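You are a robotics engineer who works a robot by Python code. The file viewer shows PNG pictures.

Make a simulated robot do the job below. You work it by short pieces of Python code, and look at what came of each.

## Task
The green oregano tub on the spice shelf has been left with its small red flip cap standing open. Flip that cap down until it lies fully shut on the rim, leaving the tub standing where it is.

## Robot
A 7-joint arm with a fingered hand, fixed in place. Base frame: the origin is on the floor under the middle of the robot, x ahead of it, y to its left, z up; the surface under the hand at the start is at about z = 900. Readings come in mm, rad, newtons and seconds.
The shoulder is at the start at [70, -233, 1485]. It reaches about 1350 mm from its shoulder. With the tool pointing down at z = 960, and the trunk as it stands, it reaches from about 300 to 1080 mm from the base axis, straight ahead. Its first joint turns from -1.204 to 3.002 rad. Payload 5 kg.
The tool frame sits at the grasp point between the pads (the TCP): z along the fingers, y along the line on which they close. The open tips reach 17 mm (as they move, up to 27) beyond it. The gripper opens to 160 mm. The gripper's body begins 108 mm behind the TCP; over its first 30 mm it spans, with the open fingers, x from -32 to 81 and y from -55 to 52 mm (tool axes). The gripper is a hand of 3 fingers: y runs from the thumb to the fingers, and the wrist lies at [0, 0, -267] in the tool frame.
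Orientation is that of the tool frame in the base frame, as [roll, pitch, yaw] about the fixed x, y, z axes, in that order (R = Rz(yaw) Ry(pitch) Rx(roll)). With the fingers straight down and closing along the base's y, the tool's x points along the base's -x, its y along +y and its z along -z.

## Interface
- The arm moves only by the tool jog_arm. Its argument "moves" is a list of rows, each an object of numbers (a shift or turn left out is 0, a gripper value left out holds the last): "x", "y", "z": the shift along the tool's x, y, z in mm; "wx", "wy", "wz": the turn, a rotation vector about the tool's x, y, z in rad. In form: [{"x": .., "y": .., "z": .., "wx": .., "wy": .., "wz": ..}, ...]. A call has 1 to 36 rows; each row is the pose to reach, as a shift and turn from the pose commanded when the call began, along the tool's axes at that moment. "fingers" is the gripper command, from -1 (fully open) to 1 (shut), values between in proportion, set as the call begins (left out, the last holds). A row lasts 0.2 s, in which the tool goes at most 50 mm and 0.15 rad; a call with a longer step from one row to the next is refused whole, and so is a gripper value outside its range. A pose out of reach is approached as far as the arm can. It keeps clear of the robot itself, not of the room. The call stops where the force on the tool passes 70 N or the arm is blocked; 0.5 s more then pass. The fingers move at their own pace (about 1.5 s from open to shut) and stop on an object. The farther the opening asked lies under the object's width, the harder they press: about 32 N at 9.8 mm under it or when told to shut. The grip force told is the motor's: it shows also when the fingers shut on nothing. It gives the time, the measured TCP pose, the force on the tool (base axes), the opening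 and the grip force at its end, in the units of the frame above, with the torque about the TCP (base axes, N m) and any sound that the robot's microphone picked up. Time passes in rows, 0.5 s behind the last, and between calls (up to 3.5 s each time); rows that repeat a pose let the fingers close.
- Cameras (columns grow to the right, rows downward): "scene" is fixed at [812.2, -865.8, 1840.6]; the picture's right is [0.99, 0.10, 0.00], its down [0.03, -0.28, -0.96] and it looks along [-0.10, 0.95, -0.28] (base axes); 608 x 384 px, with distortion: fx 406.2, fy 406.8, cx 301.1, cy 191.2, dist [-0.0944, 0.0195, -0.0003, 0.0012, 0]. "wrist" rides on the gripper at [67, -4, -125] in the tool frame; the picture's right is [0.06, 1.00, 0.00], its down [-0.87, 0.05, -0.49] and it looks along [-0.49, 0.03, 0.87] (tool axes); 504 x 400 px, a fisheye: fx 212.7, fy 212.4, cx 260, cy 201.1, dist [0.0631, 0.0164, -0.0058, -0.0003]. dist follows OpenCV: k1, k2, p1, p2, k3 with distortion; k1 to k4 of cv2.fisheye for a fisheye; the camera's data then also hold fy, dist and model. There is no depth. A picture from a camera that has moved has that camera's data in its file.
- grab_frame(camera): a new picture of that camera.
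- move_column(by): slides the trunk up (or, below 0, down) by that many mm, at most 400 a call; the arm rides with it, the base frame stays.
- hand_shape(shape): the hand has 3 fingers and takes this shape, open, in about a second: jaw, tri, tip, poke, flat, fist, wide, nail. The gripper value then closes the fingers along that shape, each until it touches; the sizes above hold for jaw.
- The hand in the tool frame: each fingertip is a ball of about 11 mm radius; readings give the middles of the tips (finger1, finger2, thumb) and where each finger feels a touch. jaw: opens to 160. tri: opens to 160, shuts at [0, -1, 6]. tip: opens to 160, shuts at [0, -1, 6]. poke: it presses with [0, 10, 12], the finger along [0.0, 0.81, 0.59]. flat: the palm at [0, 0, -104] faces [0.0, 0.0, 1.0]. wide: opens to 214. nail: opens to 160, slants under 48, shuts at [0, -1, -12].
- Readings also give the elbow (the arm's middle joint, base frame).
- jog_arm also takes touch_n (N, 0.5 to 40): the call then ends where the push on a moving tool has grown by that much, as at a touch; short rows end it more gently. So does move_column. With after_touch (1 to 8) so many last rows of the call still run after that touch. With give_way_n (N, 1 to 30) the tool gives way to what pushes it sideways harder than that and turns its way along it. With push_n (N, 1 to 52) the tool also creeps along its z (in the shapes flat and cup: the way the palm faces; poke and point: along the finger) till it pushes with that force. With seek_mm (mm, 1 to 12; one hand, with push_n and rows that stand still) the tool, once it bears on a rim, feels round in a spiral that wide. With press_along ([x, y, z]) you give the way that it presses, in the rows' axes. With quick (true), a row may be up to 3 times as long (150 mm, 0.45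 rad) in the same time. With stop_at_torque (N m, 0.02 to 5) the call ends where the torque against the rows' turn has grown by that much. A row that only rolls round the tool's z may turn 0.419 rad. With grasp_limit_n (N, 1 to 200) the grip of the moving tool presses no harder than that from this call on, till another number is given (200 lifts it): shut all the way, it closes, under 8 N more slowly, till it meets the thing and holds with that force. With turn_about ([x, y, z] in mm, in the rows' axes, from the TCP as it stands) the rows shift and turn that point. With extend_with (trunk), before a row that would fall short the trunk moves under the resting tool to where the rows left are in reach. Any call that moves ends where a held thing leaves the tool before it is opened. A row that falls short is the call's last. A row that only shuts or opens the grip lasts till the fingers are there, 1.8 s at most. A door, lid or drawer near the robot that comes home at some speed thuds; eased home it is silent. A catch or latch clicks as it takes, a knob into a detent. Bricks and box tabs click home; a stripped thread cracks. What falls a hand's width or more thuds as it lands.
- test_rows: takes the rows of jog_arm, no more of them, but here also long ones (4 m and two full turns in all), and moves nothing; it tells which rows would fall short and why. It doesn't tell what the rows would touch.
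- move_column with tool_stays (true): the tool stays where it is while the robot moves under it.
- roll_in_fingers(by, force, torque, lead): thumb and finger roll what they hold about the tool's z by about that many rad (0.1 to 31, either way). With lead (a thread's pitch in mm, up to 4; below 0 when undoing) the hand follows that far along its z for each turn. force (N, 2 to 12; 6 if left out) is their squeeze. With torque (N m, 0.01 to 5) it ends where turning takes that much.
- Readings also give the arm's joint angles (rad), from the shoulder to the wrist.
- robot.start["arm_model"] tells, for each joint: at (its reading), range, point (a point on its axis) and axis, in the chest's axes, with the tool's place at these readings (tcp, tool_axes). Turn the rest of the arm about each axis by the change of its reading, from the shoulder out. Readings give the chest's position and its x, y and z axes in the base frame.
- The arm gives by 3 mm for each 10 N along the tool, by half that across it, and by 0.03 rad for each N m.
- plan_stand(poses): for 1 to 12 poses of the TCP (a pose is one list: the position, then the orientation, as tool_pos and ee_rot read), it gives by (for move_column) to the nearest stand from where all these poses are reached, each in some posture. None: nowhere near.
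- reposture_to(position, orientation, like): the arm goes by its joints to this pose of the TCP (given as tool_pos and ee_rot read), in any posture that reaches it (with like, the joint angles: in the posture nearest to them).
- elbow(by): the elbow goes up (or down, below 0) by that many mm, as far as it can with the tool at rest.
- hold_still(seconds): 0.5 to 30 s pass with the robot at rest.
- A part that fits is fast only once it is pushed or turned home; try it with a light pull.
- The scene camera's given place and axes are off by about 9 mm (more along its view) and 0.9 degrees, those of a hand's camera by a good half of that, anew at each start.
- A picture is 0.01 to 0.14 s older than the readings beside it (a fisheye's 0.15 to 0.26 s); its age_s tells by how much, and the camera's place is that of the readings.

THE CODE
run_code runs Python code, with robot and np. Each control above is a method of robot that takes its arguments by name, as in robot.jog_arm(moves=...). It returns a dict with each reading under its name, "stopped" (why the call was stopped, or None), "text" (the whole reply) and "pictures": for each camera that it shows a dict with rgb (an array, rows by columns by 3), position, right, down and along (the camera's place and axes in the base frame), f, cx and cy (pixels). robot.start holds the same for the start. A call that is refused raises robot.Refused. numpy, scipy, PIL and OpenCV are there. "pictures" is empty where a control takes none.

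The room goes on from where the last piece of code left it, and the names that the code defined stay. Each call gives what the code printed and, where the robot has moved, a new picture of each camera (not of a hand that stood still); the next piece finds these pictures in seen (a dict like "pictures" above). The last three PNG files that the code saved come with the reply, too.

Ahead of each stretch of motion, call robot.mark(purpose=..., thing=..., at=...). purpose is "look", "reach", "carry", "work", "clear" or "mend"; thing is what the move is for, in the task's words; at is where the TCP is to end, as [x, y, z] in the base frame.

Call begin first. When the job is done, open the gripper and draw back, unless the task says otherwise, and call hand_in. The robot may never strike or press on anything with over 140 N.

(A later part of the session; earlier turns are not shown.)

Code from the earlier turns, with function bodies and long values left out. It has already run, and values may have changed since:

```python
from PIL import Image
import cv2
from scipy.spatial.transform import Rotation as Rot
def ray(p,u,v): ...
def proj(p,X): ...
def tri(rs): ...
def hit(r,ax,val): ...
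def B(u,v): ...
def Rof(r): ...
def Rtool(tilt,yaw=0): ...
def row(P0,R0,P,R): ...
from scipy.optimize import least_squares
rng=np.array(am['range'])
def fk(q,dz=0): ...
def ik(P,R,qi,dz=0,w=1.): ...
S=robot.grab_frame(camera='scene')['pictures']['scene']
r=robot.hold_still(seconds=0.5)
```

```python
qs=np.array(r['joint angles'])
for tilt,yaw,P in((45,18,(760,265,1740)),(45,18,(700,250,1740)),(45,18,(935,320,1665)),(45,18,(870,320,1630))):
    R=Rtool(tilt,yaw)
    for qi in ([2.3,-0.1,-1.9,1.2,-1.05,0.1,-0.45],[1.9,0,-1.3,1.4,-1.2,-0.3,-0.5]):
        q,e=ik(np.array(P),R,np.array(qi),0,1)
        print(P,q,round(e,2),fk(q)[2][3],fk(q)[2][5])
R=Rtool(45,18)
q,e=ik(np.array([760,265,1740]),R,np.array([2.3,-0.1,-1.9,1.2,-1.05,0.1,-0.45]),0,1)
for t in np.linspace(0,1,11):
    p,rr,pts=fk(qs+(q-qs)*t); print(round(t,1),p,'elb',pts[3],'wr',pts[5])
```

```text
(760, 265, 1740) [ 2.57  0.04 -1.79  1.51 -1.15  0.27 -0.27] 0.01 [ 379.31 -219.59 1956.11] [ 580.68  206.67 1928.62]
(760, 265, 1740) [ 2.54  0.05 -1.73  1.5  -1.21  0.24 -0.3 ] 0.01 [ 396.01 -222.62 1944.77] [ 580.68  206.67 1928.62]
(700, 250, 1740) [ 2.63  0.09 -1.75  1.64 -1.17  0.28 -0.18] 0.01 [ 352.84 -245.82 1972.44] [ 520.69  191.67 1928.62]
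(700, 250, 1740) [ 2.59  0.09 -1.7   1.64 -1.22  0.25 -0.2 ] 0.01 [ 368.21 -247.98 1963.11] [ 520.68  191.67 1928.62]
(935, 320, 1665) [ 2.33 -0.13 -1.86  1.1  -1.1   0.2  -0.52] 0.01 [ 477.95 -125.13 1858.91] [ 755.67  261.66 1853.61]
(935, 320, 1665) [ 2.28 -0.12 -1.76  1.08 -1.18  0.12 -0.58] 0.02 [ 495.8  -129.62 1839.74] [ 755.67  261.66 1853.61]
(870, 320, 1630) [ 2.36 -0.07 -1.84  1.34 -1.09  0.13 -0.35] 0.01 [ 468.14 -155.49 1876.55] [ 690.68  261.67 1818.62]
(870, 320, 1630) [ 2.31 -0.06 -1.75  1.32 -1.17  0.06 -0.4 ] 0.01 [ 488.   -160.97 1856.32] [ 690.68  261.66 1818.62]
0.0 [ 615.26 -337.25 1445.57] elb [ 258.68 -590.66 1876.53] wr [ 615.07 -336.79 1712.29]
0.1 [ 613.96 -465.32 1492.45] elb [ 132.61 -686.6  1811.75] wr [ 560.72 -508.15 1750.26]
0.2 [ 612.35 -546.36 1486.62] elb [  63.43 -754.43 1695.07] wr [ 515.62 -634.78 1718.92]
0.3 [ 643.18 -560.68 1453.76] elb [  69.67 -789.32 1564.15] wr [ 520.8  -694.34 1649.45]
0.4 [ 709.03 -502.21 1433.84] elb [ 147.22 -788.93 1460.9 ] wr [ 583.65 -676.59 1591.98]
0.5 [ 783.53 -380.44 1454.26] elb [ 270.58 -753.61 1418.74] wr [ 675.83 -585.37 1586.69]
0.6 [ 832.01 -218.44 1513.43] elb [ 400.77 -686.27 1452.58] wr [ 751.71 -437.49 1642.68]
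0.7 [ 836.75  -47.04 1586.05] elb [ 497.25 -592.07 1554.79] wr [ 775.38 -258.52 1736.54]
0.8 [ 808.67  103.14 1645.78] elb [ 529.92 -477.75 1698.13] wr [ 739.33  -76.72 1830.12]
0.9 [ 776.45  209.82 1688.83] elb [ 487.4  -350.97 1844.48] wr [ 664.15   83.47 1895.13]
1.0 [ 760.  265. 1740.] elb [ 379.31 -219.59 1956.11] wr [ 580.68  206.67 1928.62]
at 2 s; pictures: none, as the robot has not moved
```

```python
def dbox(p,lo,hi): return np.linalg.norm(np.maximum(0,np.maximum(np.array(lo)-p,p-np.array(hi))),axis=-1)
boxes=[((787,-351,1435),(1100,610,1455)),((855,-300,1455),(920,600,1690)),((1032,-2000,0),(2000,2000,3000))]
def spheres(q):
    p,R,pts=fk(q)
    sp=[(p+R@np.array(c),rad) for c,rad in (((0,15,-25),40),((0,55,-55),35),((0,-35,-55),30),((0,0,-120),65),((67,0,-130),25),((0,0,-190),55),((0,0,-267),65))]
    sp+=[(pts[3]+(pts[4]-pts[3])*t,80) for t in (0,.33,.66,1)]
    return p,sp,pts
def evalpath(qa,qb):
    pa=fk(qa)[0];pb=fk(qb)[0];u=(pb-pa)/np.linalg.norm(pb-pa);cl=1e9;dev=0;top=0;low=1e9;L=0;pp=pa
    for t in np.linspace(0,1,21):
        p,sp,pts=spheres(qa+(qb-qa)*t)
        C=np.array([c for c,_ in sp]);rad=np.array([x for _,x in sp])
        cl=min(cl,min((dbox(C,*b)-rad).min() for b in boxes)); top=max(top,(C[:,2]+rad).max())
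        k=np.clip((p-pa)@u,0,np.linalg.norm(pb-pa)); dev=max(dev,np.linalg.norm(p-pa-k*u)); low=min(low,p[2]); L+=np.linalg.norm(p-pp);pp=p
    return np.array([cl,dev,top,low,L])
res=[]
for tilt,yaw in ((45,18),(55,25)):
  R=Rtool(tilt,yaw)
  for P in [(x,y,z) for x in (520,600,680) for y in (-250,-100,50,200) for z in (1550,1650,1720)]:
    for qi in ([2.5,0.3,-1.9,1.7,-1.0,0.3,-0.3],[1.6,0.5,-1.3,1.8,-1.3,-0.3,-0.3]):
        q,e=ik(np.array(P),R,np.array(qi),0,1)
        if e<1: res.append((tilt,P,q,evalpath(qs,q)))
res.sort(key=lambda a:-a[3][0])
for a in res[:40]: print(*a)
```

```text
45 (520, -250, 1650) [ 2.8   1.11 -1.7   2.41 -1.38  0.41 -0.43] [ 132.47  228.06 1956.53 1445.57  605.93]
45 (520, -250, 1650) [ 2.76  1.11 -1.64  2.41 -1.41  0.41 -0.43] [ 132.47  227.65 1956.53 1445.57  601.33]
45 (520, -250, 1720) [ 2.88  1.05 -1.72  2.28 -1.42  0.49 -0.5 ] [ 132.47  233.89 2020.15 1445.57  650.68]
45 (520, -250, 1720) [ 2.85  1.05 -1.68  2.28 -1.44  0.48 -0.5 ] [ 132.47  233.92 2020.46 1445.57  647.55]
45 (520, -100, 1650) [ 2.75  0.8  -1.64  2.42 -1.27  0.34 -0.09] [ 132.47  191.2  1958.93 1445.57  673.11]
45 (520, -100, 1650) [ 2.7   0.8  -1.58  2.42 -1.31  0.34 -0.09] [ 132.47  191.11 1959.13 1445.57  671.32]
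45 (520, -100, 1720) [ 2.81  0.78 -1.64  2.28 -1.31  0.44 -0.19] [ 132.47  202.16 2021.3  1445.57  712.99]
45 (520, -100, 1720) [ 2.77  0.78 -1.59  2.28 -1.34  0.43 -0.2 ] [ 132.47  202.81 2021.77 1445.57  712.12]
45 (520, 50, 1550) [ 2.65  0.42 -1.66  2.46 -1.17  0.11  0.28] [ 132.47  163.65 2029.33 1444.54  780.3 ]
45 (520, 50, 1550) [ 2.6   0.43 -1.6   2.46 -1.23  0.11  0.28] [ 132.47  165.22 2016.12 1440.64  775.46]
45 (520, 50, 1650) [ 2.72  0.48 -1.61  2.31 -1.22  0.28  0.12] [ 132.47  175.62 2036.45 1445.57  795.24]
45 (520, 50, 1650) [ 2.68  0.48 -1.56  2.31 -1.27  0.28  0.12] [ 132.47  176.51 2027.84 1445.57  797.27]
45 (520, 50, 1720) [ 2.77  0.49 -1.6   2.19 -1.25  0.38  0.01] [ 132.47  186.84 2045.58 1445.57  831.15]
45 (520, 50, 1720) [ 2.74  0.49 -1.55  2.18 -1.29  0.37  0.  ] [ 132.47  187.6  2039.41 1445.57  833.35]
45 (520, 200, 1720) [ 2.76  0.21 -1.59  2.   -1.23  0.35  0.11] [ 132.47  185.06 2083.96 1445.57 1002.81]
45 (520, 200, 1720) [ 2.73  0.21 -1.55  2.   -1.27  0.34  0.1 ] [ 132.47  186.43 2077.16 1445.57 1007.99]
45 (600, -250, 1550) [ 2.61  1.13 -1.82  2.44 -1.27  0.14 -0.47] [ 132.47  228.76 1956.53 1428.67  624.51]
45 (600, -250, 1550) [ 2.53  1.13 -1.71  2.44 -1.32  0.14 -0.47] [ 132.47  228.28 1956.53 1430.63  615.9 ]
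45 (600, -250, 1650) [ 2.73  1.06 -1.8   2.29 -1.32  0.29 -0.53] [ 132.47  234.13 1965.74 1445.57  656.96]
45 (600, -250, 1650) [ 2.67  1.06 -1.72  2.29 -1.36  0.29 -0.53] [ 132.47  233.73 1966.17 1445.57  651.51]
45 (600, -250, 1720) [ 2.8   1.   -1.81  2.17 -1.35  0.38 -0.59] [ 132.47  241.24 2029.69 1445.57  698.73]
45 (600, -250, 1720) [ 2.76  1.01 -1.75  2.17 -1.38  0.38 -0.59] [ 132.47  241.49 2030.29 1445.57  694.88]
45 (600, -100, 1550) [ 2.59  0.78 -1.8   2.45 -1.18  0.06 -0.13] [ 132.47  192.44 1956.53 1421.07  698.43]
45 (600, -100, 1550) [ 2.52  0.79 -1.71  2.45 -1.25  0.06 -0.13] [ 132.47  193.36 1956.53 1420.34  695.24]
45 (600, -100, 1650) [ 2.68  0.77 -1.75  2.3  -1.23  0.24 -0.22] [ 132.47  199.49 1967.9  1445.57  724.  ]
45 (600, -100, 1650) [ 2.63  0.78 -1.67  2.3  -1.28  0.23 -0.23] [ 132.47  200.84 1968.5  1445.57  722.56]
45 (600, -100, 1720) [ 2.75  0.75 -1.74  2.17 -1.27  0.34 -0.31] [ 132.47  208.91 2030.13 1445.57  761.25]
45 (600, -100, 1720) [ 2.7   0.75 -1.68  2.17 -1.31  0.33 -0.31] [ 132.47  210.26 2030.98 1445.57  760.55]
45 (680, -250, 1720) [ 2.67  0.95 -1.79  2.04 -1.33  0.3  -0.68] [ 132.47  248.62 2037.14 1445.57  753.16]
55 (520, -250, 1650) [ 2.66  1.26 -1.52  2.49 -1.31  0.31 -0.52] [ 132.47  228.88 1956.83 1445.57  576.29]
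55 (520, -250, 1650) [ 2.56  1.25 -1.41  2.49 -1.35  0.31 -0.52] [ 132.47  225.47 1956.53 1445.57  565.58]
55 (520, -250, 1720) [ 2.73  1.19 -1.53  2.36 -1.35  0.38 -0.56] [ 132.47  233.94 1978.86 1445.57  615.53]
55 (520, -250, 1720) [ 2.67  1.19 -1.46  2.36 -1.38  0.38 -0.57] [ 132.47  232.26 1979.13 1445.57  609.05]
55 (520, -100, 1720) [ 2.72  0.89 -1.52  2.39 -1.26  0.28 -0.24] [ 132.47  201.8  1984.28 1445.57  694.43]
55 (520, -100, 1720) [ 2.66  0.89 -1.45  2.39 -1.3   0.28 -0.24] [ 132.47  201.6  1984.59 1445.57  692.4 ]
55 (520, 50, 1650) [ 2.67  0.55 -1.55  2.43 -1.19  0.08  0.1 ] [ 132.47  173.94 2011.   1445.57  792.95]
55 (520, 50, 1650) [ 2.62  0.55 -1.49  2.43 -1.24  0.07  0.09] [ 132.47  174.48 2000.15 1445.57  794.91]
55 (520, 50, 1720) [ 2.71  0.57 -1.52  2.31 -1.21  0.18 -0.01] [ 132.47  184.08 2015.53 1445.57  823.64]
55 (520, 50, 1720) [ 2.67  0.57 -1.46  2.3  -1.26  0.18 -0.01] [ 132.47  184.44 2007.32 1445.57  825.58]
55 (520, 200, 1720) [ 2.72  0.27 -1.53  2.13 -1.2   0.13  0.1 ] [ 132.47  182.16 2068.73 1445.57 1000.35]
at 2 s; pictures: none, as the robot has not moved
```

```python
def Rw(tilt,yaw,roll):
    t=np.radians(tilt)
    z=np.array([np.sin(t),0,-np.cos(t)]); y=np.array([0,1.,0]); up=np.array([np.cos(t),0,np.sin(t)])
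    y=np.cos(np.radians(roll))*y+np.sin(np.radians(roll))*up
    return Rot.from_euler('z',yaw,degrees=True).as_matrix()@np.c_[np.cross(y,z),y,z]
TH=np.array([0,-92,5.4])
def spheres(q):
    p,R,pts=fk(q)
    sp=[(p+R@np.array(c),rad) for c,rad in (((0,91,5),28),((0,-92,5),13),((0,70,-55),35),((0,-70,-55),20),((0,0,-120),65),((67,0,-130),25),((0,0,-190),55),((0,0,-267),65))]
    sp+=[(pts[3]+(pts[4]-pts[3])*t,80) for t in (0,.33,.66,1)]
    return p,sp,pts
for a in ((45,35,25),(50,35,25),(50,40,30),(55,40,30),(50,30,20)):
    R=Rw(*a); print(a,'thumb dir',R@[0,-.3,.95],'fingers off',R@[0,183,0],'cam off',R@([67,-4,-125]-TH))
    for T in((800,300,1720),(945,320,1710),(945,320,1660),(870,320,1635)):
        q,e=ik(np.array(T)-R@TH,R,np.array([2.0,-0.1,-1.5,1.2,-0.9,0.1,1.]),0,1)
        print('    ',T,q,round(e,1),fk(q)[2][3])
```

```text
(45, 35, 25) thumb dir [ 0.63  0.11 -0.76] fingers off [-50.33 167.23  54.69] cam off [-151.15   26.09   75.57]
     (800, 300, 1720) [ 2.43 -0.05 -1.65  1.29 -1.12  0.27  1.42] 0.0 [ 435.83 -163.9  1908.38]
     (945, 320, 1710) [ 2.32 -0.22 -1.74  0.84 -1.09  0.36  1.13] 0.0 [ 471.57  -75.77 1848.3 ]
     (945, 320, 1660) [ 2.26 -0.17 -1.7   0.96 -1.08  0.24  1.17] 0.0 [ 496.59 -100.06 1828.85]
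     (870, 320, 1635) [ 2.29 -0.09 -1.66  1.23 -1.08  0.15  1.34] 0.0 [ 492.21 -141.92 1847.31]
(50, 35, 25) thumb dir [ 0.69  0.15 -0.71] fingers off [-54.41 164.37  59.25] cam off [-156.2    22.55   65.79]
     (800, 300, 1720) [ 2.41 -0.01 -1.6   1.38 -1.1   0.14  1.45] 0.0 [ 447.89 -186.7  1900.76]
     (945, 320, 1710) [ 2.28 -0.14 -1.65  0.97 -1.06  0.18  1.17] 0.0 [ 489.9  -114.4  1842.05]
     (945, 320, 1660) [ 2.22 -0.11 -1.64  1.07 -1.05  0.09  1.2 ] 0.0 [ 511.96 -133.05 1820.39]
     (870, 320, 1635) [ 2.26 -0.05 -1.62  1.32 -1.06  0.02  1.37] 0.0 [ 504.27 -165.66 1838.04]
(50, 40, 30) thumb dir [ 0.65  0.21 -0.73] fingers off [-56.82 159.21  70.09] cam off [-153.95   14.04   73.08]
     (800, 300, 1720) [ 2.37  0.02 -1.56  1.38 -1.08  0.15  1.45] 0.0 [ 461.13 -205.2  1889.96]
     (945, 320, 1710) [ 2.26 -0.12 -1.62  0.97 -1.04  0.22  1.17] 0.0 [ 498.18 -130.1  1837.  ]
     (945, 320, 1660) [ 2.2  -0.08 -1.61  1.08 -1.03  0.13  1.2 ] 0.0 [ 520.21 -149.45 1813.77]
     (870, 320, 1635) [ 2.23 -0.02 -1.59  1.33 -1.04  0.04  1.36] 0.0 [ 515.07 -184.35 1827.42]
(55, 40, 30) thumb dir [ 0.7   0.25 -0.67] fingers off [-61.67 155.14  74.95] cam off [-158.51   10.21   63.31]
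     (800, 300, 1720) [ 2.34  0.06 -1.53  1.46 -1.06  0.03  1.47] 0.0 [ 473.75 -226.41 1878.23]
     (945, 320, 1710) [ 2.22 -0.06 -1.56  1.09 -1.    0.07  1.19] 0.0 [ 514.53 -163.1  1824.5 ]
     (945, 320, 1660) [ 2.16 -0.03 -1.56  1.18 -0.99 -0.01  1.21] 0.0 [ 534.32 -178.66 1799.86]
     (870, 320, 1635) [ 2.19  0.02 -1.55  1.41 -1.01 -0.08  1.38] 0.0 [ 527.27 -206.61 1813.4 ]
(50, 30, 20) thumb dir [ 0.71  0.09 -0.69] fingers off [-51.14 169.04  47.95] cam off [-157.61   30.95   58.65]
     (800, 300, 1720) [ 2.44 -0.05 -1.64  1.36 -1.12  0.13  1.45] 0.0 [ 433.89 -165.88 1910.37]
     (945, 320, 1710) [ 2.3  -0.18 -1.69  0.96 -1.08  0.16  1.16] 0.0 [ 480.75  -95.61 1846.01]
     (945, 320, 1660) [ 2.24 -0.14 -1.67  1.06 -1.07  0.07  1.2 ] 0.0 [ 502.87 -113.8  1825.98]
     (870, 320, 1635) [ 2.28 -0.09 -1.66  1.3  -1.08  0.01  1.38] 0.0 [ 492.57 -144.54 1847.53]
at 2 s; pictures: none, as the robot has not moved
```

```python
RW=Rw(48,38,28)
res=[]
for P in [(x,y,z) for x in (540,580,620,660) for y in (0,80,160,240) for z in (1600,1660,1720)]:
    q,e=ik(np.array(P),RW,np.array([2.45,0.3,-1.55,1.8,-1.1,0.2,1.6]),0,1)
    if e<1: res.append((P,q,evalpath(qs,q)))
for a in res:
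    if a[2][0]>50 and a[2][1]<200: print(*a)
print(Rot.from_matrix(RW).as_euler('xyz'))
```

```text
(540, 0, 1600) [ 2.47  0.76 -1.52  2.44 -1.11  0.15  1.77] [ 139.32  173.1  1956.53 1445.57  727.29]
(540, 0, 1660) [ 2.52  0.76 -1.49  2.34 -1.14  0.25  1.73] [ 139.32  179.28 1962.8  1445.57  744.77]
(540, 0, 1720) [ 2.58  0.74 -1.47  2.24 -1.16  0.35  1.67] [ 139.32  189.05 2015.77 1445.57  773.77]
(540, 80, 1600) [ 2.48  0.58 -1.52  2.38 -1.1   0.09  1.88] [ 133.49  168.56 1956.53 1445.57  812.98]
(540, 80, 1660) [ 2.52  0.59 -1.49  2.29 -1.12  0.19  1.82] [ 135.92  174.81 1967.2  1445.57  828.6 ]
(540, 80, 1720) [ 2.57  0.59 -1.47  2.19 -1.14  0.29  1.76] [ 135.37  183.37 2019.78 1445.57  855.13]
(540, 160, 1600) [ 2.48  0.41 -1.53  2.29 -1.09  0.04  1.95] [ 112.12  167.28 1984.82 1445.57  911.29]
(540, 160, 1660) [ 2.53  0.43 -1.5   2.21 -1.11  0.15  1.89] [ 111.37  173.62 1997.49 1445.57  925.24]
(540, 160, 1720) [ 2.57  0.43 -1.48  2.11 -1.13  0.24  1.83] [ 112.63  182.29 2023.89 1445.57  949.98]
(540, 240, 1600) [ 2.48  0.25 -1.54  2.19 -1.09  0.01  2.  ] [  87.41  169.21 2004.43 1445.57 1020.53]
(540, 240, 1660) [ 2.53  0.27 -1.5   2.1  -1.1   0.12  1.93] [  86.2   175.68 2017.98 1445.57 1033.06]
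(540, 240, 1720) [ 2.57  0.28 -1.48  2.01 -1.13  0.21  1.87] [  88.23  184.47 2033.57 1445.57 1056.08]
(580, 0, 1600) [ 2.44  0.76 -1.56  2.37 -1.09  0.12  1.69] [ 132.15  178.21 1956.53 1445.57  748.09]
(580, 0, 1660) [ 2.49  0.75 -1.53  2.28 -1.12  0.22  1.65] [ 130.94  184.06 1965.86 1445.57  765.63]
(580, 0, 1720) [ 2.55  0.73 -1.52  2.18 -1.15  0.31  1.6 ] [ 131.19  193.42 2019.02 1445.57  794.23]
(580, 80, 1600) [ 2.44  0.59 -1.57  2.32 -1.08  0.06  1.79] [ 112.86  174.25 1956.53 1445.57  830.8 ]
(580, 80, 1660) [ 2.49  0.59 -1.53  2.23 -1.1   0.17  1.74] [ 110.31  179.74 1969.56 1445.57  846.82]
(580, 80, 1720) [ 2.55  0.58 -1.52  2.13 -1.13  0.26  1.69] [ 112.71  187.62 2022.4  1445.57  873.41]
(580, 160, 1600) [ 2.44  0.42 -1.57  2.23 -1.07  0.02  1.86] [  90.61  173.31 1970.47 1445.57  925.55]
(580, 160, 1660) [ 2.49  0.43 -1.54  2.15 -1.09  0.13  1.81] [  89.65  178.86 1985.97 1445.57  940.38]
(580, 160, 1720) [ 2.54  0.43 -1.52  2.06 -1.12  0.22  1.76] [  89.    186.84 2025.29 1445.57  965.44]
(580, 240, 1600) [ 2.45  0.26 -1.57  2.13 -1.07 -0.    1.91] [  66.69  175.41 1989.93 1444.72 1031.2 ]
(580, 240, 1660) [ 2.5   0.28 -1.54  2.05 -1.09  0.1   1.86] [  63.78  181.11 2005.79 1445.57 1045.06]
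(580, 240, 1720) [ 2.54  0.28 -1.52  1.96 -1.11  0.19  1.8 ] [  67.23  189.21 2031.1  1445.57 1068.81]
(620, 0, 1600) [ 2.4   0.75 -1.6   2.3  -1.08  0.09  1.6 ] [ 102.67  184.13 1956.53 1445.57  771.57]
(620, 0, 1660) [ 2.46  0.74 -1.57  2.22 -1.1   0.2   1.57] [ 102.61  189.99 1968.24 1445.57  789.39]
(620, 0, 1720) [ 2.52  0.72 -1.56  2.12 -1.13  0.29  1.53] [ 105.25  198.58 2021.69 1445.57  817.85]
(620, 80, 1600) [ 2.4   0.59 -1.6   2.25 -1.06  0.04  1.7 ] [  86.45  180.17 1956.53 1443.06  851.78]
(620, 80, 1660) [ 2.46  0.58 -1.57  2.17 -1.09  0.15  1.67] [  85.91  185.09 1971.39 1445.57  868.3 ]
(620, 80, 1720) [ 2.52  0.57 -1.56  2.07 -1.11  0.24  1.62] [  86.52  192.41 2024.53 1445.57  895.04]
(620, 160, 1600) [ 2.41  0.43 -1.6   2.17 -1.06  0.01  1.78] [  67.18  179.63 1956.53 1438.34  943.47]
(620, 160, 1660) [ 2.46  0.43 -1.57  2.09 -1.08  0.11  1.74] [  63.71  184.57 1974.59 1445.57  959.1 ]
(620, 160, 1720) [ 2.51  0.43 -1.55  2.   -1.1   0.2   1.68] [  66.23  191.97 2026.95 1445.57  984.56]
(660, 0, 1600) [ 2.37  0.74 -1.63  2.23 -1.06  0.08  1.52] [  73.55  191.19 1956.53 1439.85  797.42]
(660, 0, 1660) [ 2.43  0.73 -1.61  2.15 -1.08  0.18  1.5 ] [  74.93  196.47 1970.05 1445.57  815.76]
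(660, 80, 1600) [ 2.37  0.58 -1.63  2.18 -1.05  0.03  1.62] [  58.68  186.27 1956.53 1434.39  875.6 ]
(660, 80, 1660) [ 2.43  0.58 -1.6   2.1  -1.07  0.13  1.59] [  57.86  190.81 1972.74 1445.57  892.73]
(660, 80, 1720) [ 2.49  0.56 -1.59  2.01 -1.1   0.23  1.55] [  60.23  198.79 2026.21 1445.57  919.76]
[2.66 0.72 3.13]
at 2 s; pictures: none, as the robot has not moved
```

```python
robot.mark(purpose="mend",thing="hand shape: open thumb as hook for the flip cap",at=[619,-344,1441])
r=robot.hand_shape(shape='jaw'); print(r['fingertips'],r['gripper_width'])
P=[580,80,1660]
q=[a[1] for a in res if a[0]==tuple(P)][0]
robot.mark(purpose="reach",thing="red flip cap of the oregano tub",at=P)
r=robot.reposture_to(position=P,orientation=[float(x) for x in Rot.from_matrix(RW).as_euler('xyz')],like=[float(x) for x in q]); print(r['text'])
```

```text
[[14.8, 87.0, 7.2], [-14.6, 87.7, 6.6], [-0.8, -84.4, 8.0]] 159.2
Traceback (most recent call last):
  File "code13", line 7, in <module>
    r=robot.reposture_to(position=P,orientation=[float(x) for x in Rot.from_matrix(RW).as_euler('xyz')],like=[float(x) for x in q]); print(r['text'])
Refused: it found no way there; nothing moved
at 3 s; pictures: scene, wrist
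```

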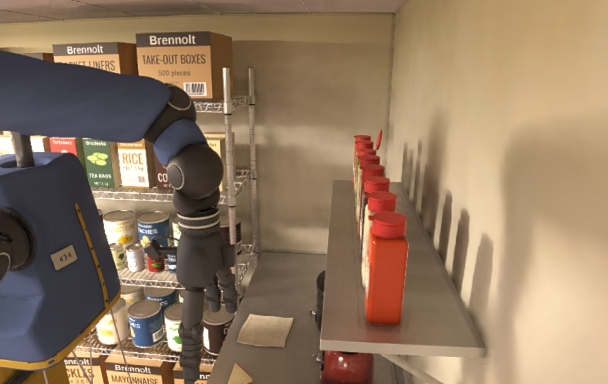

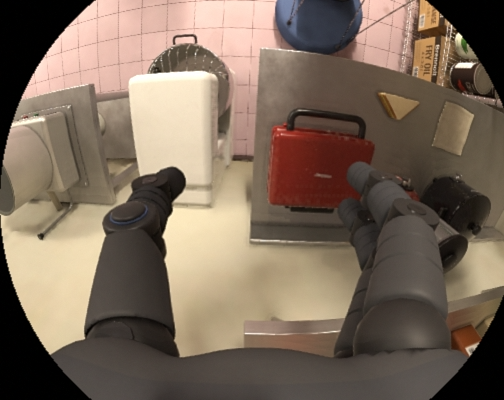

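```python
eul=[float(x) for x in Rot.from_matrix(RW).as_euler('xyz')]
P0=np.array(r['tool_pos']);R0=Rof(r)
for P in([580,80,1660],[540,0,1600],[600,-100,1620],list(np.array([945,320,1660])-RW@TH)):
    print(P,robot.test_rows(moves=[row(P0,R0,P,RW)])['text'].split('\n')[0])
    print('   ',robot.plan_stand(poses=[[float(x) for x in P]+eul])['text'])
```

```text
[580, 80, 1660] every row is in reach
    by: 0.0
[540, 0, 1600] every row is in reach
    by: 0.0
[600, -100, 1620] every row is in reach
    by: 0.0
[np.float64(914.6008638776552), np.float64(399.33343709229774), np.float64(1695.7107586329048)] would fall short: row 1 (row 1: joint 2, 5 at its end (1 is at the shoulder); short by 521.0 mm and 0.524 rad; another posture of the arm reaches the last pose; with extend_with the robot looks for a place from which the rows are in reach)
    by: 0.0
at 3 s; pictures: scene, wrist
```

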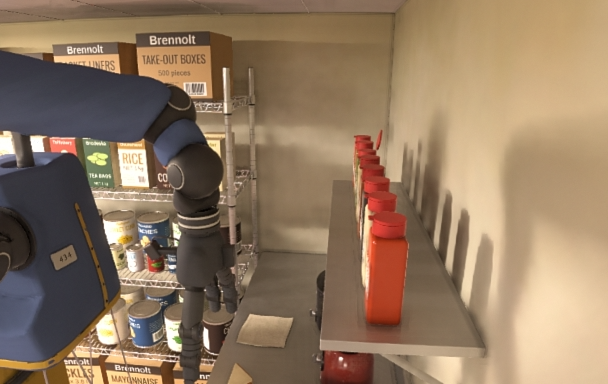

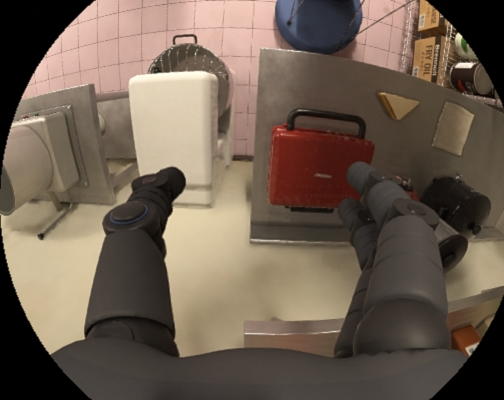

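```python
Tg=[np.array(T)-RW@TH for T in((800,300,1720),(945,320,1710),(945,320,1660),(870,320,1635))]
for via in ([[580,80,1660]],[[540,0,1600]],[[500,-100,1620]],[[600,-100,1620]],[[480,-200,1620]],[[560,-250,1600]],[[500,100,1700]]):
    print(via,robot.test_rows(moves=[row(P0,R0,P,RW) for P in via+Tg])['text'].split('\n')[0])
for P in([580,80,1660],[540,0,1600],[600,-100,1620]):
    q,e=ik(np.array(P),RW,qs,0,1);print(P,q,e,fk(q)[2][3])
```

```text
[[580, 80, 1660]] would fall short: row 2, 3, 4, 5 (row 2: joint 2 at its end (1 is at the shoulder); short by 367.0 mm and 0.0 rad; another posture of the arm reaches the last pose; with extend_with the robot looks for a place from which the rows are in reach)
[[540, 0, 1600]] would fall short: row 2, 3, 4, 5 (row 2: joint 2 at its end (1 is at the shoulder); short by 371.0 mm and 0.0 rad; another posture of the arm reaches the last pose; with extend_with the robot looks for a place from which the rows are in reach)
[[500, -100, 1620]] would fall short: row 2, 3, 4, 5 (row 2: joint 2 at its end (1 is at the shoulder); short by 355.0 mm and 0.0 rad; another posture of the arm reaches the last pose; with extend_with the robot looks for a place from which the rows are in reach)
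[[600, -100, 1620]] would fall short: row 2, 3, 4, 5 (row 2: joint 2 at its end (1 is at the shoulder); short by 337.0 mm and 0.0 rad; another posture of the arm reaches the last pose; with extend_with the robot looks for a place from which the rows are in reach)
[[480, -200, 1620]] would fall short: row 2, 3, 4, 5 (row 2: joint 2 at its end (1 is at the shoulder); short by 346.0 mm and 0.0 rad; another posture of the arm reaches the last pose; with extend_with the robot looks for a place from which the rows are in reach)
[[560, -250, 1600]] would fall short: row 2, 3, 4, 5 (row 2: joint 2 at its end (1 is at the shoulder); short by 335.0 mm and 0.0 rad; another posture of the arm reaches the last pose; with extend_with the robot looks for a place from which the rows are in reach)
[[500, 100, 1700]] would fall short: row 1, 2, 3, 4, 5 (row 1: joint 2 at its end (1 is at the shoulder); short by 27.0 mm and 0.035 rad; another posture of the arm reaches the last pose; with extend_with the robot looks for a place from which the rows are in reach)
[580, 80, 1660] [-0.53  2.56  1.46  2.23 -0.97  0.19  1.76] 0.054595300355797814 [ 320.91 -511.29 1905.31]
[540, 0, 1600] [-0.42  2.4   1.32  2.44 -0.88  0.16  1.78] 0.032789070987130374 [ 258.4  -585.7  1881.15]
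[600, -100, 1620] [-0.34  2.23  1.1   2.34 -0.84  0.25  1.5 ] 0.015393195704330278 [ 208.51 -654.99 1830.42]
at 3 s; pictures: scene, wrist
```

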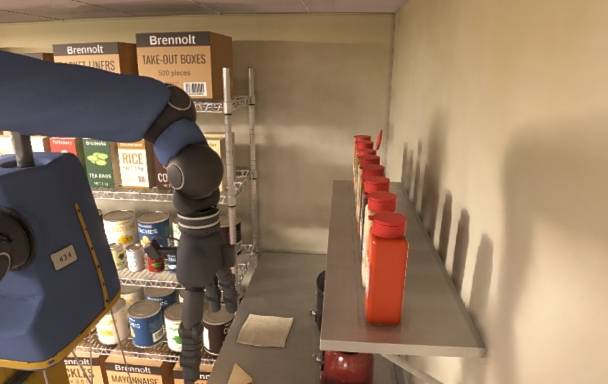

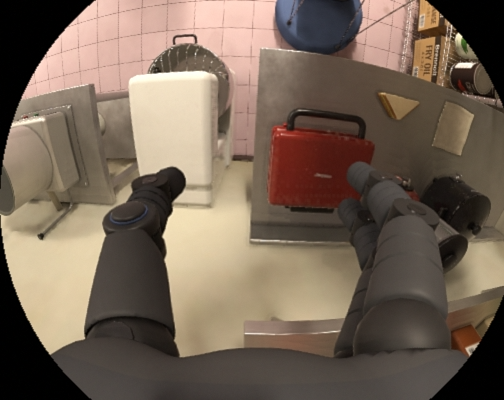

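```python
def ik2(P,R,q3,qi):
    def f(q):
        p,r_,_=fk(q)
        return np.r_[p-P,300*Rot.from_matrix(R.T@r_).as_rotvec(),300*(q[0]-q3)]
    o=least_squares(f,np.clip(qi,rng[:,0]+.06,rng[:,1]-.06),bounds=(rng[:,0]+.05,rng[:,1]-.05))
    return o.x,np.linalg.norm(o.fun)
def frac(qa,qb):
    pa=fk(qa)[0];pb=fk(qb)[0]
    return max(np.linalg.norm(fk(qa+(qb-qa)*t)[0]-(pa+(pb-pa)*t)) for t in np.linspace(0,1,11))
res2=[]
for P in [(x,y,z) for x in (500,580) for y in (-100,50,200) for z in (1500,1600,1680)]:
    for q1 in (1.6,2.0,2.4,2.8):
        q,e=ik2(np.array(P),RW,q1,np.array([q1,0.5,-1.5,2.2,-1.1,0.1,1.7]))
        if e<1: res2.append((P,q,evalpath(qs,q),frac(qs,q)))
for a in sorted(res2,key=lambda a:a[2][1]): print(*a[:3],round(a[3]))
```

```text
(500, 200, 1500) [ 2.8   0.18 -1.93  2.41 -0.64 -0.13  2.2 ] [ 110.77  147.55 2088.15 1445.57 1026.45] 277
(580, 200, 1500) [ 2.8   0.15 -2.13  2.3  -0.48 -0.12  2.04] [  79.61  153.27 2086.9  1438.29 1047.24] 285
(500, 200, 1600) [ 2.8   0.3  -1.8   2.3  -0.76  0.09  2.11] [ 119.31  156.06 2079.18 1445.57  963.75] 293
(500, 200, 1500) [ 2.4   0.24 -1.53  2.41 -1.14 -0.15  2.17] [  82.39  158.33 1975.52 1416.72  963.2 ] 304
(580, 50, 1500) [ 2.8   0.48 -2.21  2.46 -0.52 -0.11  1.82] [ 103.46  159.34 2040.93 1422.99  851.19] 256
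(580, 200, 1600) [ 2.8   0.27 -1.98  2.2  -0.62  0.08  1.97] [  79.54  161.24 2079.44 1445.57  977.1 ] 303
(500, 50, 1600) [ 2.8   0.62 -1.82  2.46 -0.82  0.15  1.94] [ 139.32  162.31 2012.25 1445.57  769.73] 256
(500, 50, 1600) [ 2.4   0.63 -1.34  2.46 -1.23  0.14  1.94] [ 139.32  164.54 1956.53 1445.57  763.97] 265
(500, 200, 1600) [ 2.4   0.3  -1.36  2.29 -1.25  0.03  2.05] [ 109.25  164.93 1974.91 1445.57  962.5 ] 319
(500, 200, 1680) [ 2.8   0.35 -1.71  2.19 -0.85  0.24  2.02] [ 124.54  167.47 2073.67 1445.57  962.69] 306
(580, 50, 1600) [ 2.8   0.58 -2.02  2.35 -0.7   0.11  1.79] [ 113.92  168.78 2019.35 1445.57  799.28] 271
(580, 200, 1500) [ 2.4   0.29 -1.7   2.29 -0.99 -0.17  1.97] [  52.26  169.56 1967.25 1404.66  973.32] 321
(580, 200, 1680) [ 2.8   0.32 -1.88  2.09 -0.73  0.22  1.9 ] [  81.98  172.1  2074.67 1445.57  970.82] 317
(580, 50, 1500) [ 2.4   0.62 -1.72  2.46 -0.99 -0.12  1.81] [  97.5   172.24 1956.53 1407.1   792.63] 281
(500, 50, 1680) [ 2.8   0.65 -1.72  2.34 -0.91  0.31  1.87] [ 139.32  173.92 2005.71 1445.57  785.5 ] 266
(500, 50, 1680) [ 2.4   0.62 -1.21  2.33 -1.33  0.26  1.84] [ 139.32  174.07 1981.68 1445.57  791.02] 282
(580, 200, 1600) [ 2.4   0.34 -1.52  2.18 -1.13 -0.    1.88] [  78.5   175.31 1966.9  1442.05  981.68] 338
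(580, 50, 1600) [ 2.4   0.65 -1.52  2.34 -1.12  0.08  1.75] [ 120.52  175.52 1956.53 1445.57  799.74] 291
(500, 200, 1680) [ 2.4   0.31 -1.24  2.16 -1.35  0.14  1.94] [ 117.51  175.56 1999.69 1445.57  989.66] 341
(580, 50, 1500) [ 2.    0.59 -1.23  2.46 -1.4  -0.13  1.8 ] [  97.11  176.86 1956.53 1381.96  809.49] 301
(580, 50, 1680) [ 2.8   0.62 -1.9   2.23 -0.8   0.27  1.74] [ 114.55  179.18 2013.23 1445.57  812.34] 281
(580, 50, 1680) [ 2.4   0.64 -1.39  2.21 -1.23  0.2   1.68] [ 119.74  183.7  1987.58 1445.57  827.93] 306
(580, 200, 1680) [ 2.4   0.34 -1.4   2.06 -1.23  0.1   1.79] [  74.62  184.85 1995.19 1445.57 1012.08] 358
(500, -100, 1680) [ 2.4   0.94 -1.2   2.39 -1.34  0.41  1.61] [ 139.32  191.27 1970.99 1445.57  643.37] 242
(580, -100, 1600) [ 2.4   0.98 -1.51  2.4  -1.15  0.21  1.51] [ 139.32  191.81 1956.53 1445.57  661.96] 261
(580, -100, 1600) [ 2.8   0.93 -2.02  2.4  -0.85  0.22  1.53] [ 139.32  192.09 1956.53 1445.57  682.42] 255
(500, -100, 1680) [ 2.8   0.97 -1.71  2.39 -1.04  0.43  1.63] [ 139.32  196.43 1969.01 1445.57  663.79] 241
(580, -100, 1680) [ 2.4   0.93 -1.38  2.27 -1.26  0.32  1.47] [ 139.32  200.08 1980.17 1445.57  688.4 ] 270
(580, -100, 1680) [ 2.8   0.92 -1.9   2.28 -0.94  0.36  1.5 ] [ 139.32  200.2  1976.3  1445.57  703.84] 259
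at 3 s; pictures: none, as the robot has not moved
```

```python
cands=[((560,100,1600),2.55),((540,160,1600),2.5),((520,80,1600),2.55),((500,200,1600),2.5),((540,0,1600),2.6),((580,50,1520),2.6)]
for P,q1 in cands:
    q,e=ik2(np.array(P),RW,q1,np.array([q1,0.5,-1.5,2.2,-1.1,0.1,1.7])); ev=evalpath(qs,q); print(P,q,ev)
    if e>1 or ev[0]<90 or ev[2]>2020: continue
    robot.mark(purpose="reach",thing="red flip cap of the oregano tub",at=list(P))
    try:
        r=robot.reposture_to(position=list(P),orientation=eul,like=[float(x) for x in q]); print(r['text']); break
    except robot.Refused as ex: print('refused',ex)
```

```text
(560, 100, 1600) [ 2.55  0.54 -1.66  2.33 -0.99  0.07  1.86] [ 118.04  169.43 1980.22 1445.57  839.77]
refused it found no way there; nothing moved
(540, 160, 1600) [ 2.5   0.41 -1.56  2.29 -1.07  0.04  1.96] [ 113.15  166.83 1990.74 1445.57  910.1 ]
refused it found no way there; nothing moved
(520, 80, 1600) [ 2.55  0.58 -1.57  2.41 -1.04  0.11  1.93] [ 139.32  165.37 1973.23 1445.57  804.27]
refused it found no way there; nothing moved
(500, 200, 1600) [ 2.5   0.31 -1.47  2.29 -1.13  0.05  2.06] [ 117.02  162.59 2005.32 1445.57  956.99]
refused it found no way there; nothing moved
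(540, 0, 1600) [ 2.6   0.76 -1.68  2.44 -0.99  0.15  1.78] [ 139.32  173.58 1956.53 1445.57  727.69]
refused it found no way there; nothing moved
(580, 50, 1520) [ 2.6   0.6  -1.92  2.44 -0.81 -0.07  1.81] [ 105.48  168.52 1974.79 1424.57  792.85]
refused it found no way there; nothing moved
at 3 s; pictures: scene, wrist
```

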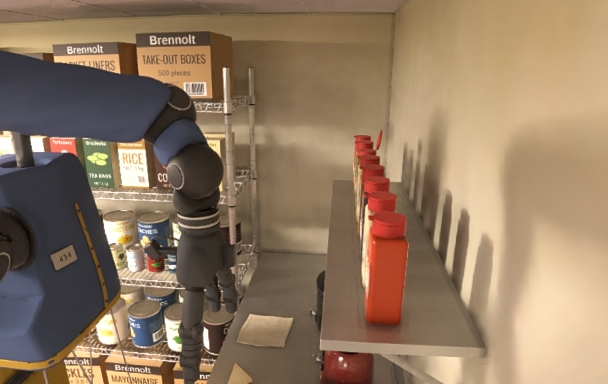

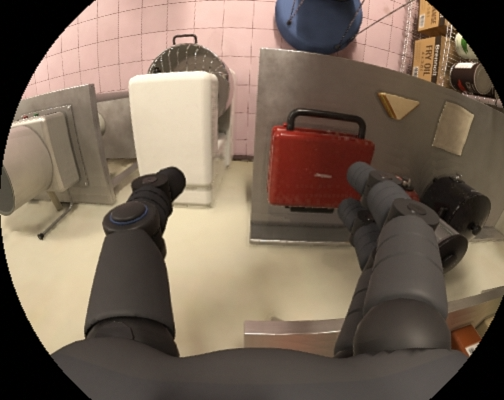

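```python
from scipy.spatial.transform import Slerp
def follow(qa,Pa,Ra,Pb,Rb,n=6):
    q=qa.copy(); sl=Slerp([0,1],Rot.from_matrix([Ra,Rb]))
    for t in np.linspace(0,1,n+1)[1:]:
        q,e=ik(Pa+(np.array(Pb)-Pa)*t,sl(t).as_matrix(),q,0,1)
    return q,e
Bs=[]
for P in [(560,100,1640),(600,160,1660),(640,240,1680),(580,0,1620),(700,300,1700)]:
    for q1 in (2.3,2.6):
        q,e=ik2(np.array(P),RW,q1,np.array([q1,0.5,-1.5,2.2,-1.1,0.1,1.7]))
        if e<1: Bs.append((P,q))
for A in [(560,-250,1520),(560,-150,1560),(600,-250,1500),(560,-100,1600),(600,-150,1540),(560,-330,1480),(600,-50,1600)]:
    qa,e=follow(qs,P0,R0,A,RW); print(A,qa,round(e,1),fk(qa)[2][3])
    for P,q in Bs: print('      ',P,q[0],evalpath(qa,q),round(frac(qa,q)))
```

```text
(560, -250, 1520) [-0.    1.89  0.64  2.49 -0.88  0.25  1.21] 0.0 [ 100.61 -758.24 1683.07]
       (560, 100, 1640) 2.3 [ 147.71   72.1  1954.55 1520.01  506.41] 154
       (560, 100, 1640) 2.599999999999994 [ 161.33   71.97 1992.13 1520.01  499.21] 129
       (600, 160, 1660) 2.3000000000000003 [ 117.87  101.7  1977.3  1520.01  602.45] 187
       (600, 160, 1660) 2.599999999999993 [ 140.67   92.64 2014.78 1520.01  587.32] 152
       (640, 240, 1680) 2.3 [  87.98  139.95 1999.28 1520.01  731.42] 230
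       (640, 240, 1680) 2.6 [ 119.53  120.41 2034.52 1520.01  704.46] 184
       (580, 0, 1620) 2.3 [ 155.69   62.06 1932.02 1520.01  388.75] 125
       (580, 0, 1620) 2.6 [ 163.26   52.8  1936.32 1520.01  388.31] 104
       (700, 300, 1700) 2.3 [  59.22  177.67 2019.   1520.01  846.32] 269
       (700, 300, 1700) 2.6 [  96.22  143.17 2041.49 1520.01  806.34] 210
(560, -150, 1560) [-0.25  2.09  0.99  2.49 -0.84  0.21  1.46] 0.0 [ 167.23 -703.64 1777.23]
       (560, 100, 1640) 2.3 [ 162.98  185.73 1954.55 1560.02  638.25] 265
       (560, 100, 1640) 2.599999999999994 [ 184.19  168.54 1992.13 1560.02  615.25] 234
       (600, 160, 1660) 2.3000000000000003 [ 135.38  205.95 1977.3  1560.02  745.66] 304
       (600, 160, 1660) 2.599999999999993 [ 166.2   184.31 2014.78 1560.02  711.71] 264
       (640, 240, 1680) 2.3 [ 110.26  235.   1999.28 1560.02  890.97] 356
       (640, 240, 1680) 2.6 [ 147.13  205.69 2034.52 1560.02  841.25] 306
       (580, 0, 1620) 2.3 [ 167.75  178.52 1932.02 1560.02  516.23] 227
       (580, 0, 1620) 2.6 [ 179.16  164.34 1936.32 1560.02  502.04] 204
       (700, 300, 1700) 2.3 [  54.93  269.52 2019.   1560.02 1023.92] 403
       (700, 300, 1700) 2.6 [ 102.01  229.29 2041.49 1560.02  955.94] 341
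(600, -250, 1500) [-0.16  1.91  0.69  2.44 -0.84  0.19  1.15] 0.0 [ 131.44 -754.03 1687.06]
       (560, 100, 1640) 2.3 [ 124.04   83.2  1954.55 1500.01  545.47] 175
       (560, 100, 1640) 2.599999999999994 [ 133.24   74.78 1992.13 1500.01  536.57] 150
       (600, 160, 1660) 2.3000000000000003 [  90.53   99.49 1977.3  1500.01  642.54] 209
       (600, 160, 1660) 2.599999999999993 [ 109.44   94.16 2014.78 1500.01  623.85] 175
       (640, 240, 1680) 2.3 [  54.83  135.44 1999.28 1500.01  774.69] 255
       (640, 240, 1680) 2.6 [  83.77  121.58 2034.52 1500.01  742.19] 209
       (580, 0, 1620) 2.3 [ 135.67   78.34 1932.02 1500.01  425.04] 144
       (580, 0, 1620) 2.6 [ 138.84   68.8  1936.32 1500.01  423.32] 124
       (700, 300, 1700) 2.3 [  20.4   174.32 2019.   1500.01  893.25] 297
       (700, 300, 1700) 2.6 [  55.86  145.51 2041.49 1500.01  845.64] 238
(560, -100, 1600) [-0.34  2.19  1.16  2.44 -0.87  0.24  1.56] 0.0 [ 201.54 -668.48 1816.01]
       (560, 100, 1640) 2.3 [ 174.05  258.01 1954.55 1600.01  743.46] 328
       (560, 100, 1640) 2.599999999999994 [ 199.81  236.63 1992.13 1600.01  711.04] 298
       (600, 160, 1660) 2.3000000000000003 [ 149.65  280.42 1977.3  1600.01  855.42] 370
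       (600, 160, 1660) 2.599999999999993 [ 184.1   253.2  2014.78 1600.01  810.9 ] 332
       (640, 240, 1680) 2.3 [ 110.99  310.43 1999.63 1600.01 1008.01] 426
       (640, 240, 1680) 2.6 [ 144.01  275.9  2034.52 1600.01  946.17] 378
       (580, 0, 1620) 2.3 [ 175.33  250.13 1932.02 1600.01  620.32] 286
       (580, 0, 1620) 2.6 [ 189.59  233.78 1936.32 1600.01  599.34] 263
       (700, 300, 1700) 2.3 [  51.14  345.18 2019.   1600.01 1149.21] 477
       (700, 300, 1700) 2.6 [  95.97  302.11 2041.49 1600.01 1067.13] 417
(600, -150, 1540) [-0.36  2.11  0.98  2.44 -0.82  0.14  1.39] 0.0 [ 199.41 -698.89 1772.34]
       (560, 100, 1640) 2.3 [ 140.22  203.27 1954.55 1540.01  677.48] 283
       (560, 100, 1640) 2.599999999999994 [ 151.46  186.89 1992.13 1540.01  652.68] 253
       (600, 160, 1660) 2.3000000000000003 [ 109.15  223.06 1977.3  1540.01  785.83] 323
       (600, 160, 1660) 2.599999999999993 [ 135.73  201.85 2014.78 1540.01  748.28] 283
       (640, 240, 1680) 2.3 [  78.7   249.73 1999.28 1540.01  933.38] 377
       (640, 240, 1680) 2.6 [ 115.16  222.26 2034.52 1540.01  878.36] 326
       (580, 0, 1620) 2.3 [ 148.95  195.86 1932.02 1540.01  552.7 ] 244
       (580, 0, 1620) 2.6 [ 151.46  183.03 1936.32 1540.01  537.39] 223
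       (700, 300, 1700) 2.3 [  36.51  283.09 2019.   1540.01 1068.72] 426
       (700, 300, 1700) 2.6 [  76.89  245.02 2041.49 1540.01  993.62] 363
(560, -330, 1480) [ 0.47  1.72  0.13  2.45 -1.    0.28  0.97] 0.0 [  63.45 -786.54 1581.62]
       (560, 100, 1640) 2.3 [ 133.9    59.01 1954.55 1480.01  482.81] 71
       (560, 100, 1640) 2.599999999999994 [ 141.29   50.84 1992.13 1480.01  483.74] 61
       (600, 160, 1660) 2.3000000000000003 [ 105.37   78.33 1977.3  1480.01  561.97] 95
       (600, 160, 1660) 2.599999999999993 [ 121.03   62.95 2014.78 1480.01  558.49] 65
       (640, 240, 1680) 2.3 [  75.5   106.4  1999.28 1480.01  669.88] 126
       (640, 240, 1680) 2.6 [  99.28   81.99 2034.52 1480.01  658.51] 86
       (580, 0, 1620) 2.3 [ 143.09   35.3  1932.02 1480.01  371.24] 48
       (580, 0, 1620) 2.6 [ 146.41   28.27 1936.32 1480.01  379.61] 54
       (700, 300, 1700) 2.3 [  46.24  131.24 2019.   1480.01  762.69] 154
       (700, 300, 1700) 2.6 [  75.6    94.27 2041.49 1480.01  743.2 ] 101
(600, -50, 1600) [-0.49  2.3   1.26  2.36 -0.89  0.16  1.58] 0.0 [ 268.2  -626.12 1835.49]
       (560, 100, 1640) 2.3 [ 159.2   345.51 1954.55 1600.01  885.33] 402
       (560, 100, 1640) 2.599999999999994 [ 178.31  326.05 1992.13 1600.01  846.43] 374
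       (600, 160, 1660) 2.3000000000000003 [ 132.51  369.06 1977.3  1600.01 1002.23] 447
       (600, 160, 1660) 2.599999999999993 [ 161.04  343.7  2014.78 1600.01  947.53] 412
       (640, 240, 1680) 2.3 [  89.07  400.13 2000.06 1600.01 1162.38] 506
       (640, 240, 1680) 2.6 [ 117.96  367.16 2034.52 1600.01 1086.83] 461
       (580, 0, 1620) 2.3 [ 163.17  337.61 1932.02 1600.01  758.6 ] 357
       (580, 0, 1620) 2.6 [ 175.01  322.74 1936.32 1600.01  733.18] 338
       (700, 300, 1700) 2.3 [  30.85  435.36 2019.   1600.01 1311.79] 561
       (700, 300, 1700) 2.6 [  67.63  393.66 2041.49 1600.01 1212.01] 504
at 3 s; pictures: none, as the robot has not moved
```

```python
for A in [(560,-330,1480),(560,-370,1460),(570,-350,1440),(560,-400,1500),(540,-380,1540),(580,-400,1440)]:
    print(A,robot.test_rows(moves=[row(P0,R0,P,RW) for P in [A,(580,80,1660)]+Tg])['text'].split('\n')[0])
```

```text
(560, -330, 1480) would fall short: row 3, 4, 5, 6 (row 3: joint 2 at its end (1 is at the shoulder); short by 366.0 mm and 0.0 rad; another posture of the arm reaches the last pose; with extend_with the robot looks for a place from which the rows are in reach)
(560, -370, 1460) would fall short: row 3, 4, 5, 6 (row 3: joint 2 at its end (1 is at the shoulder); short by 365.0 mm and 0.0 rad; another posture of the arm reaches the last pose; with extend_with the robot looks for a place from which the rows are in reach)
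(570, -350, 1440) would fall short: row 3, 4, 5, 6 (row 3: joint 2 at its end (1 is at the shoulder); short by 365.0 mm and 0.0 rad; another posture of the arm reaches the last pose; with extend_with the robot looks for a place from which the rows are in reach)
(560, -400, 1500) every row is in reach
(540, -380, 1540) would fall short: row 3, 4, 5, 6 (row 3: joint 2 at its end (1 is at the shoulder); short by 365.0 mm and 0.0 rad; another posture of the arm reaches the last pose; with extend_with the robot looks for a place from which the rows are in reach)
(580, -400, 1440) would fall short: row 3, 4, 5, 6 (row 3: joint 2 at its end (1 is at the shoulder); short by 366.0 mm and 0.0 rad; another posture of the arm reaches the last pose; with extend_with the robot looks for a place from which the rows are in reach)
at 3 s; pictures: scene, wrist
```

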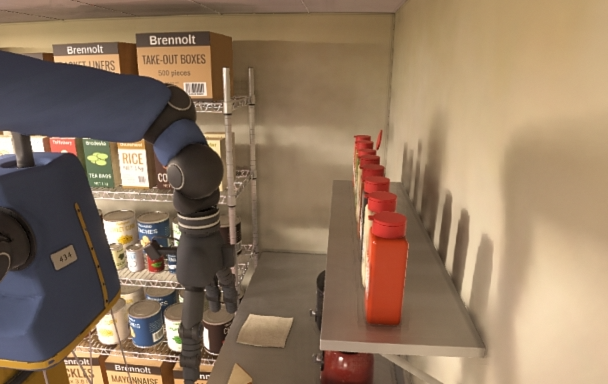

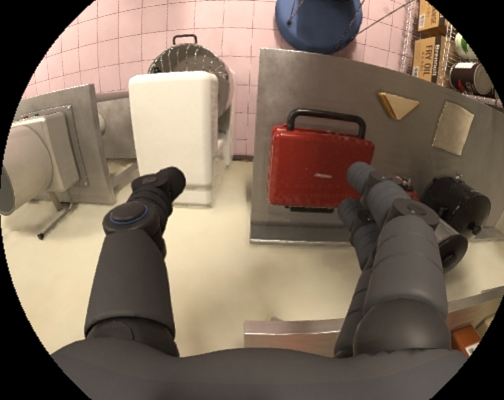

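```python
from scipy.interpolate import CubicSpline
def path_rows(A,E,n1=8,step=42):
    A=np.array(A,float);E=np.array(E,float)
    sl=Slerp([0,1],Rot.from_matrix([R0,RW]))
    n2=int(np.ceil(np.linalg.norm(E-A)/step))+1
    pts=[];
    for i in range(1,n1+1):
        t=i/n1; u=t*t*(3-2*t)
        p=P0+(A-P0)*np.array([u,u,t]); pts.append((p,sl(t).as_matrix()))
    w=np.minimum(1,np.minimum(np.arange(1,n2+1)/3,np.arange(n2,0,-1)/2)); w=np.cumsum(w)/w.sum()
    for t in w: pts.append((A+(E-A)*t,RW))
    return pts
E=Tg[0]; print(E)
for A in [(560,-400,1500),(575,-400,1500),(545,-400,1500),(560,-420,1500),(560,-380,1500),(560,-400,1480),(560,-400,1520),(570,-430,1510),(570,-450,1500),(590,-430,1480)]:
    pts=path_rows(A,E)
    print(A,len(pts),robot.test_rows(moves=[row(P0,R0,p,R) for p,R in pts]+[row(P0,R0,p,RW) for p in Tg[1:]])['text'].split('\n')[0][:150])
```

```text
[ 769.6   379.33 1755.71]
(560, -400, 1500) 30 would fall short: row 22, 23, 24, 25, 26, 27, 28, 29, 30, 31, 32, 33 (row 22: joint 2 at its end (1 is at the shoulder); short by 26.0 mm and 0.0 rad;
(575, -400, 1500) 30 would fall short: row 22, 23, 24, 25, 26, 27, 28, 29, 30, 31, 32, 33 (row 22: joint 2 at its end (1 is at the shoulder); short by 26.0 mm and 0.0 rad;
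(545, -400, 1500) 30 would fall short: row 22, 23, 24, 25, 26, 27, 28, 29, 30, 31, 32, 33 (row 22: joint 2 at its end (1 is at the shoulder); short by 25.0 mm and 0.0 rad;
(560, -420, 1500) 30 would fall short: row 22, 23, 24, 25, 26, 27, 28, 29, 30, 31, 32, 33 (row 22: joint 2 at its end (1 is at the shoulder); short by 19.0 mm and 0.0 rad;
(560, -380, 1500) 29 would fall short: row 21, 22, 23, 24, 25, 26, 27, 28, 29, 30, 31, 32 (row 21: joint 2 at its end (1 is at the shoulder); short by 18.0 mm and 0.0 rad;
(560, -400, 1480) 30 would fall short: row 22, 23, 24, 25, 26, 27, 28, 29, 30, 31, 32, 33 (row 22: joint 2 at its end (1 is at the shoulder); short by 25.0 mm and 0.0 rad;
(560, -400, 1520) 30 would fall short: row 22, 23, 24, 25, 26, 27, 28, 29, 30, 31, 32, 33 (row 22: joint 2 at its end (1 is at the shoulder); short by 27.0 mm and 0.0 rad;
(570, -430, 1510) 30 would fall short: row 22, 23, 24, 25, 26, 27, 28, 29, 30, 31, 32, 33 (row 22: joint 2 at its end (1 is at the shoulder); short by 16.0 mm and 0.0 rad;
(570, -450, 1500) 31 would fall short: row 23, 24, 25, 26, 27, 28, 29, 30, 31, 32, 33, 34 (row 23: joint 2 at its end (1 is at the shoulder); short by 23.0 mm and 0.0 rad;
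(590, -430, 1480) 30 would fall short: row 22, 23, 24, 25, 26, 27, 28, 29, 30, 31, 32, 33 (row 22: joint 2 at its end (1 is at the shoulder); short by 16.0 mm and 0.0 rad;
at 3 s; pictures: scene, wrist
```

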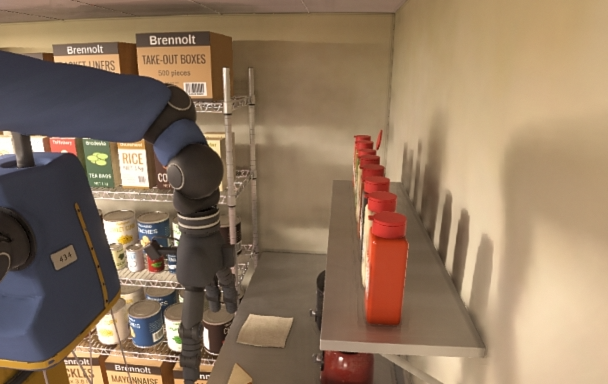

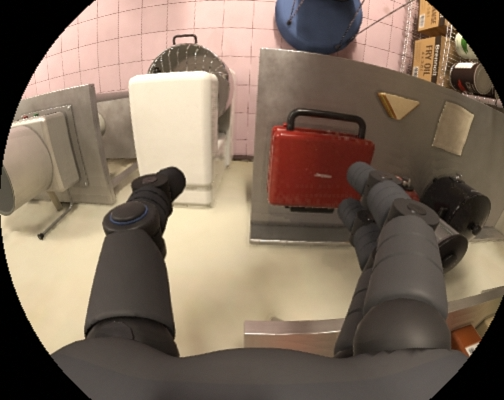

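```python
W=seen['wrist']; im=cv2.resize(W['rgb'],None,fx=3,fy=3,interpolation=cv2.INTER_CUBIC)
for (x,y) in((60,-880),(250,-850),(450,-750)):
    for z in (0,400,800,1100):
        uv=proj(W,(x,y,z)); print(x,y,z,uv); cv2.circle(im,tuple(int(3*a) for a in uv),5,(0,255,0),-1)
Image.fromarray(im).save('a.png')
```

```text
60 -880 0 [185.84  19.71]
60 -880 400 [161.91  -0.62]
60 -880 800 [118.8  -34.12]
60 -880 1100 [ 60.68 -72.43]
250 -850 0 [189.31  46.19]
250 -850 400 [166.15  33.41]
250 -850 800 [122.97  11.81]
250 -850 1100 [ 59.97 -14.25]
450 -750 0 [202.91  74.27]
450 -750 400 [184.02  69.84]
450 -750 800 [147.56  62.56]
450 -750 1100 [89.38 54.43]
at 3 s; pictures: a.png
```

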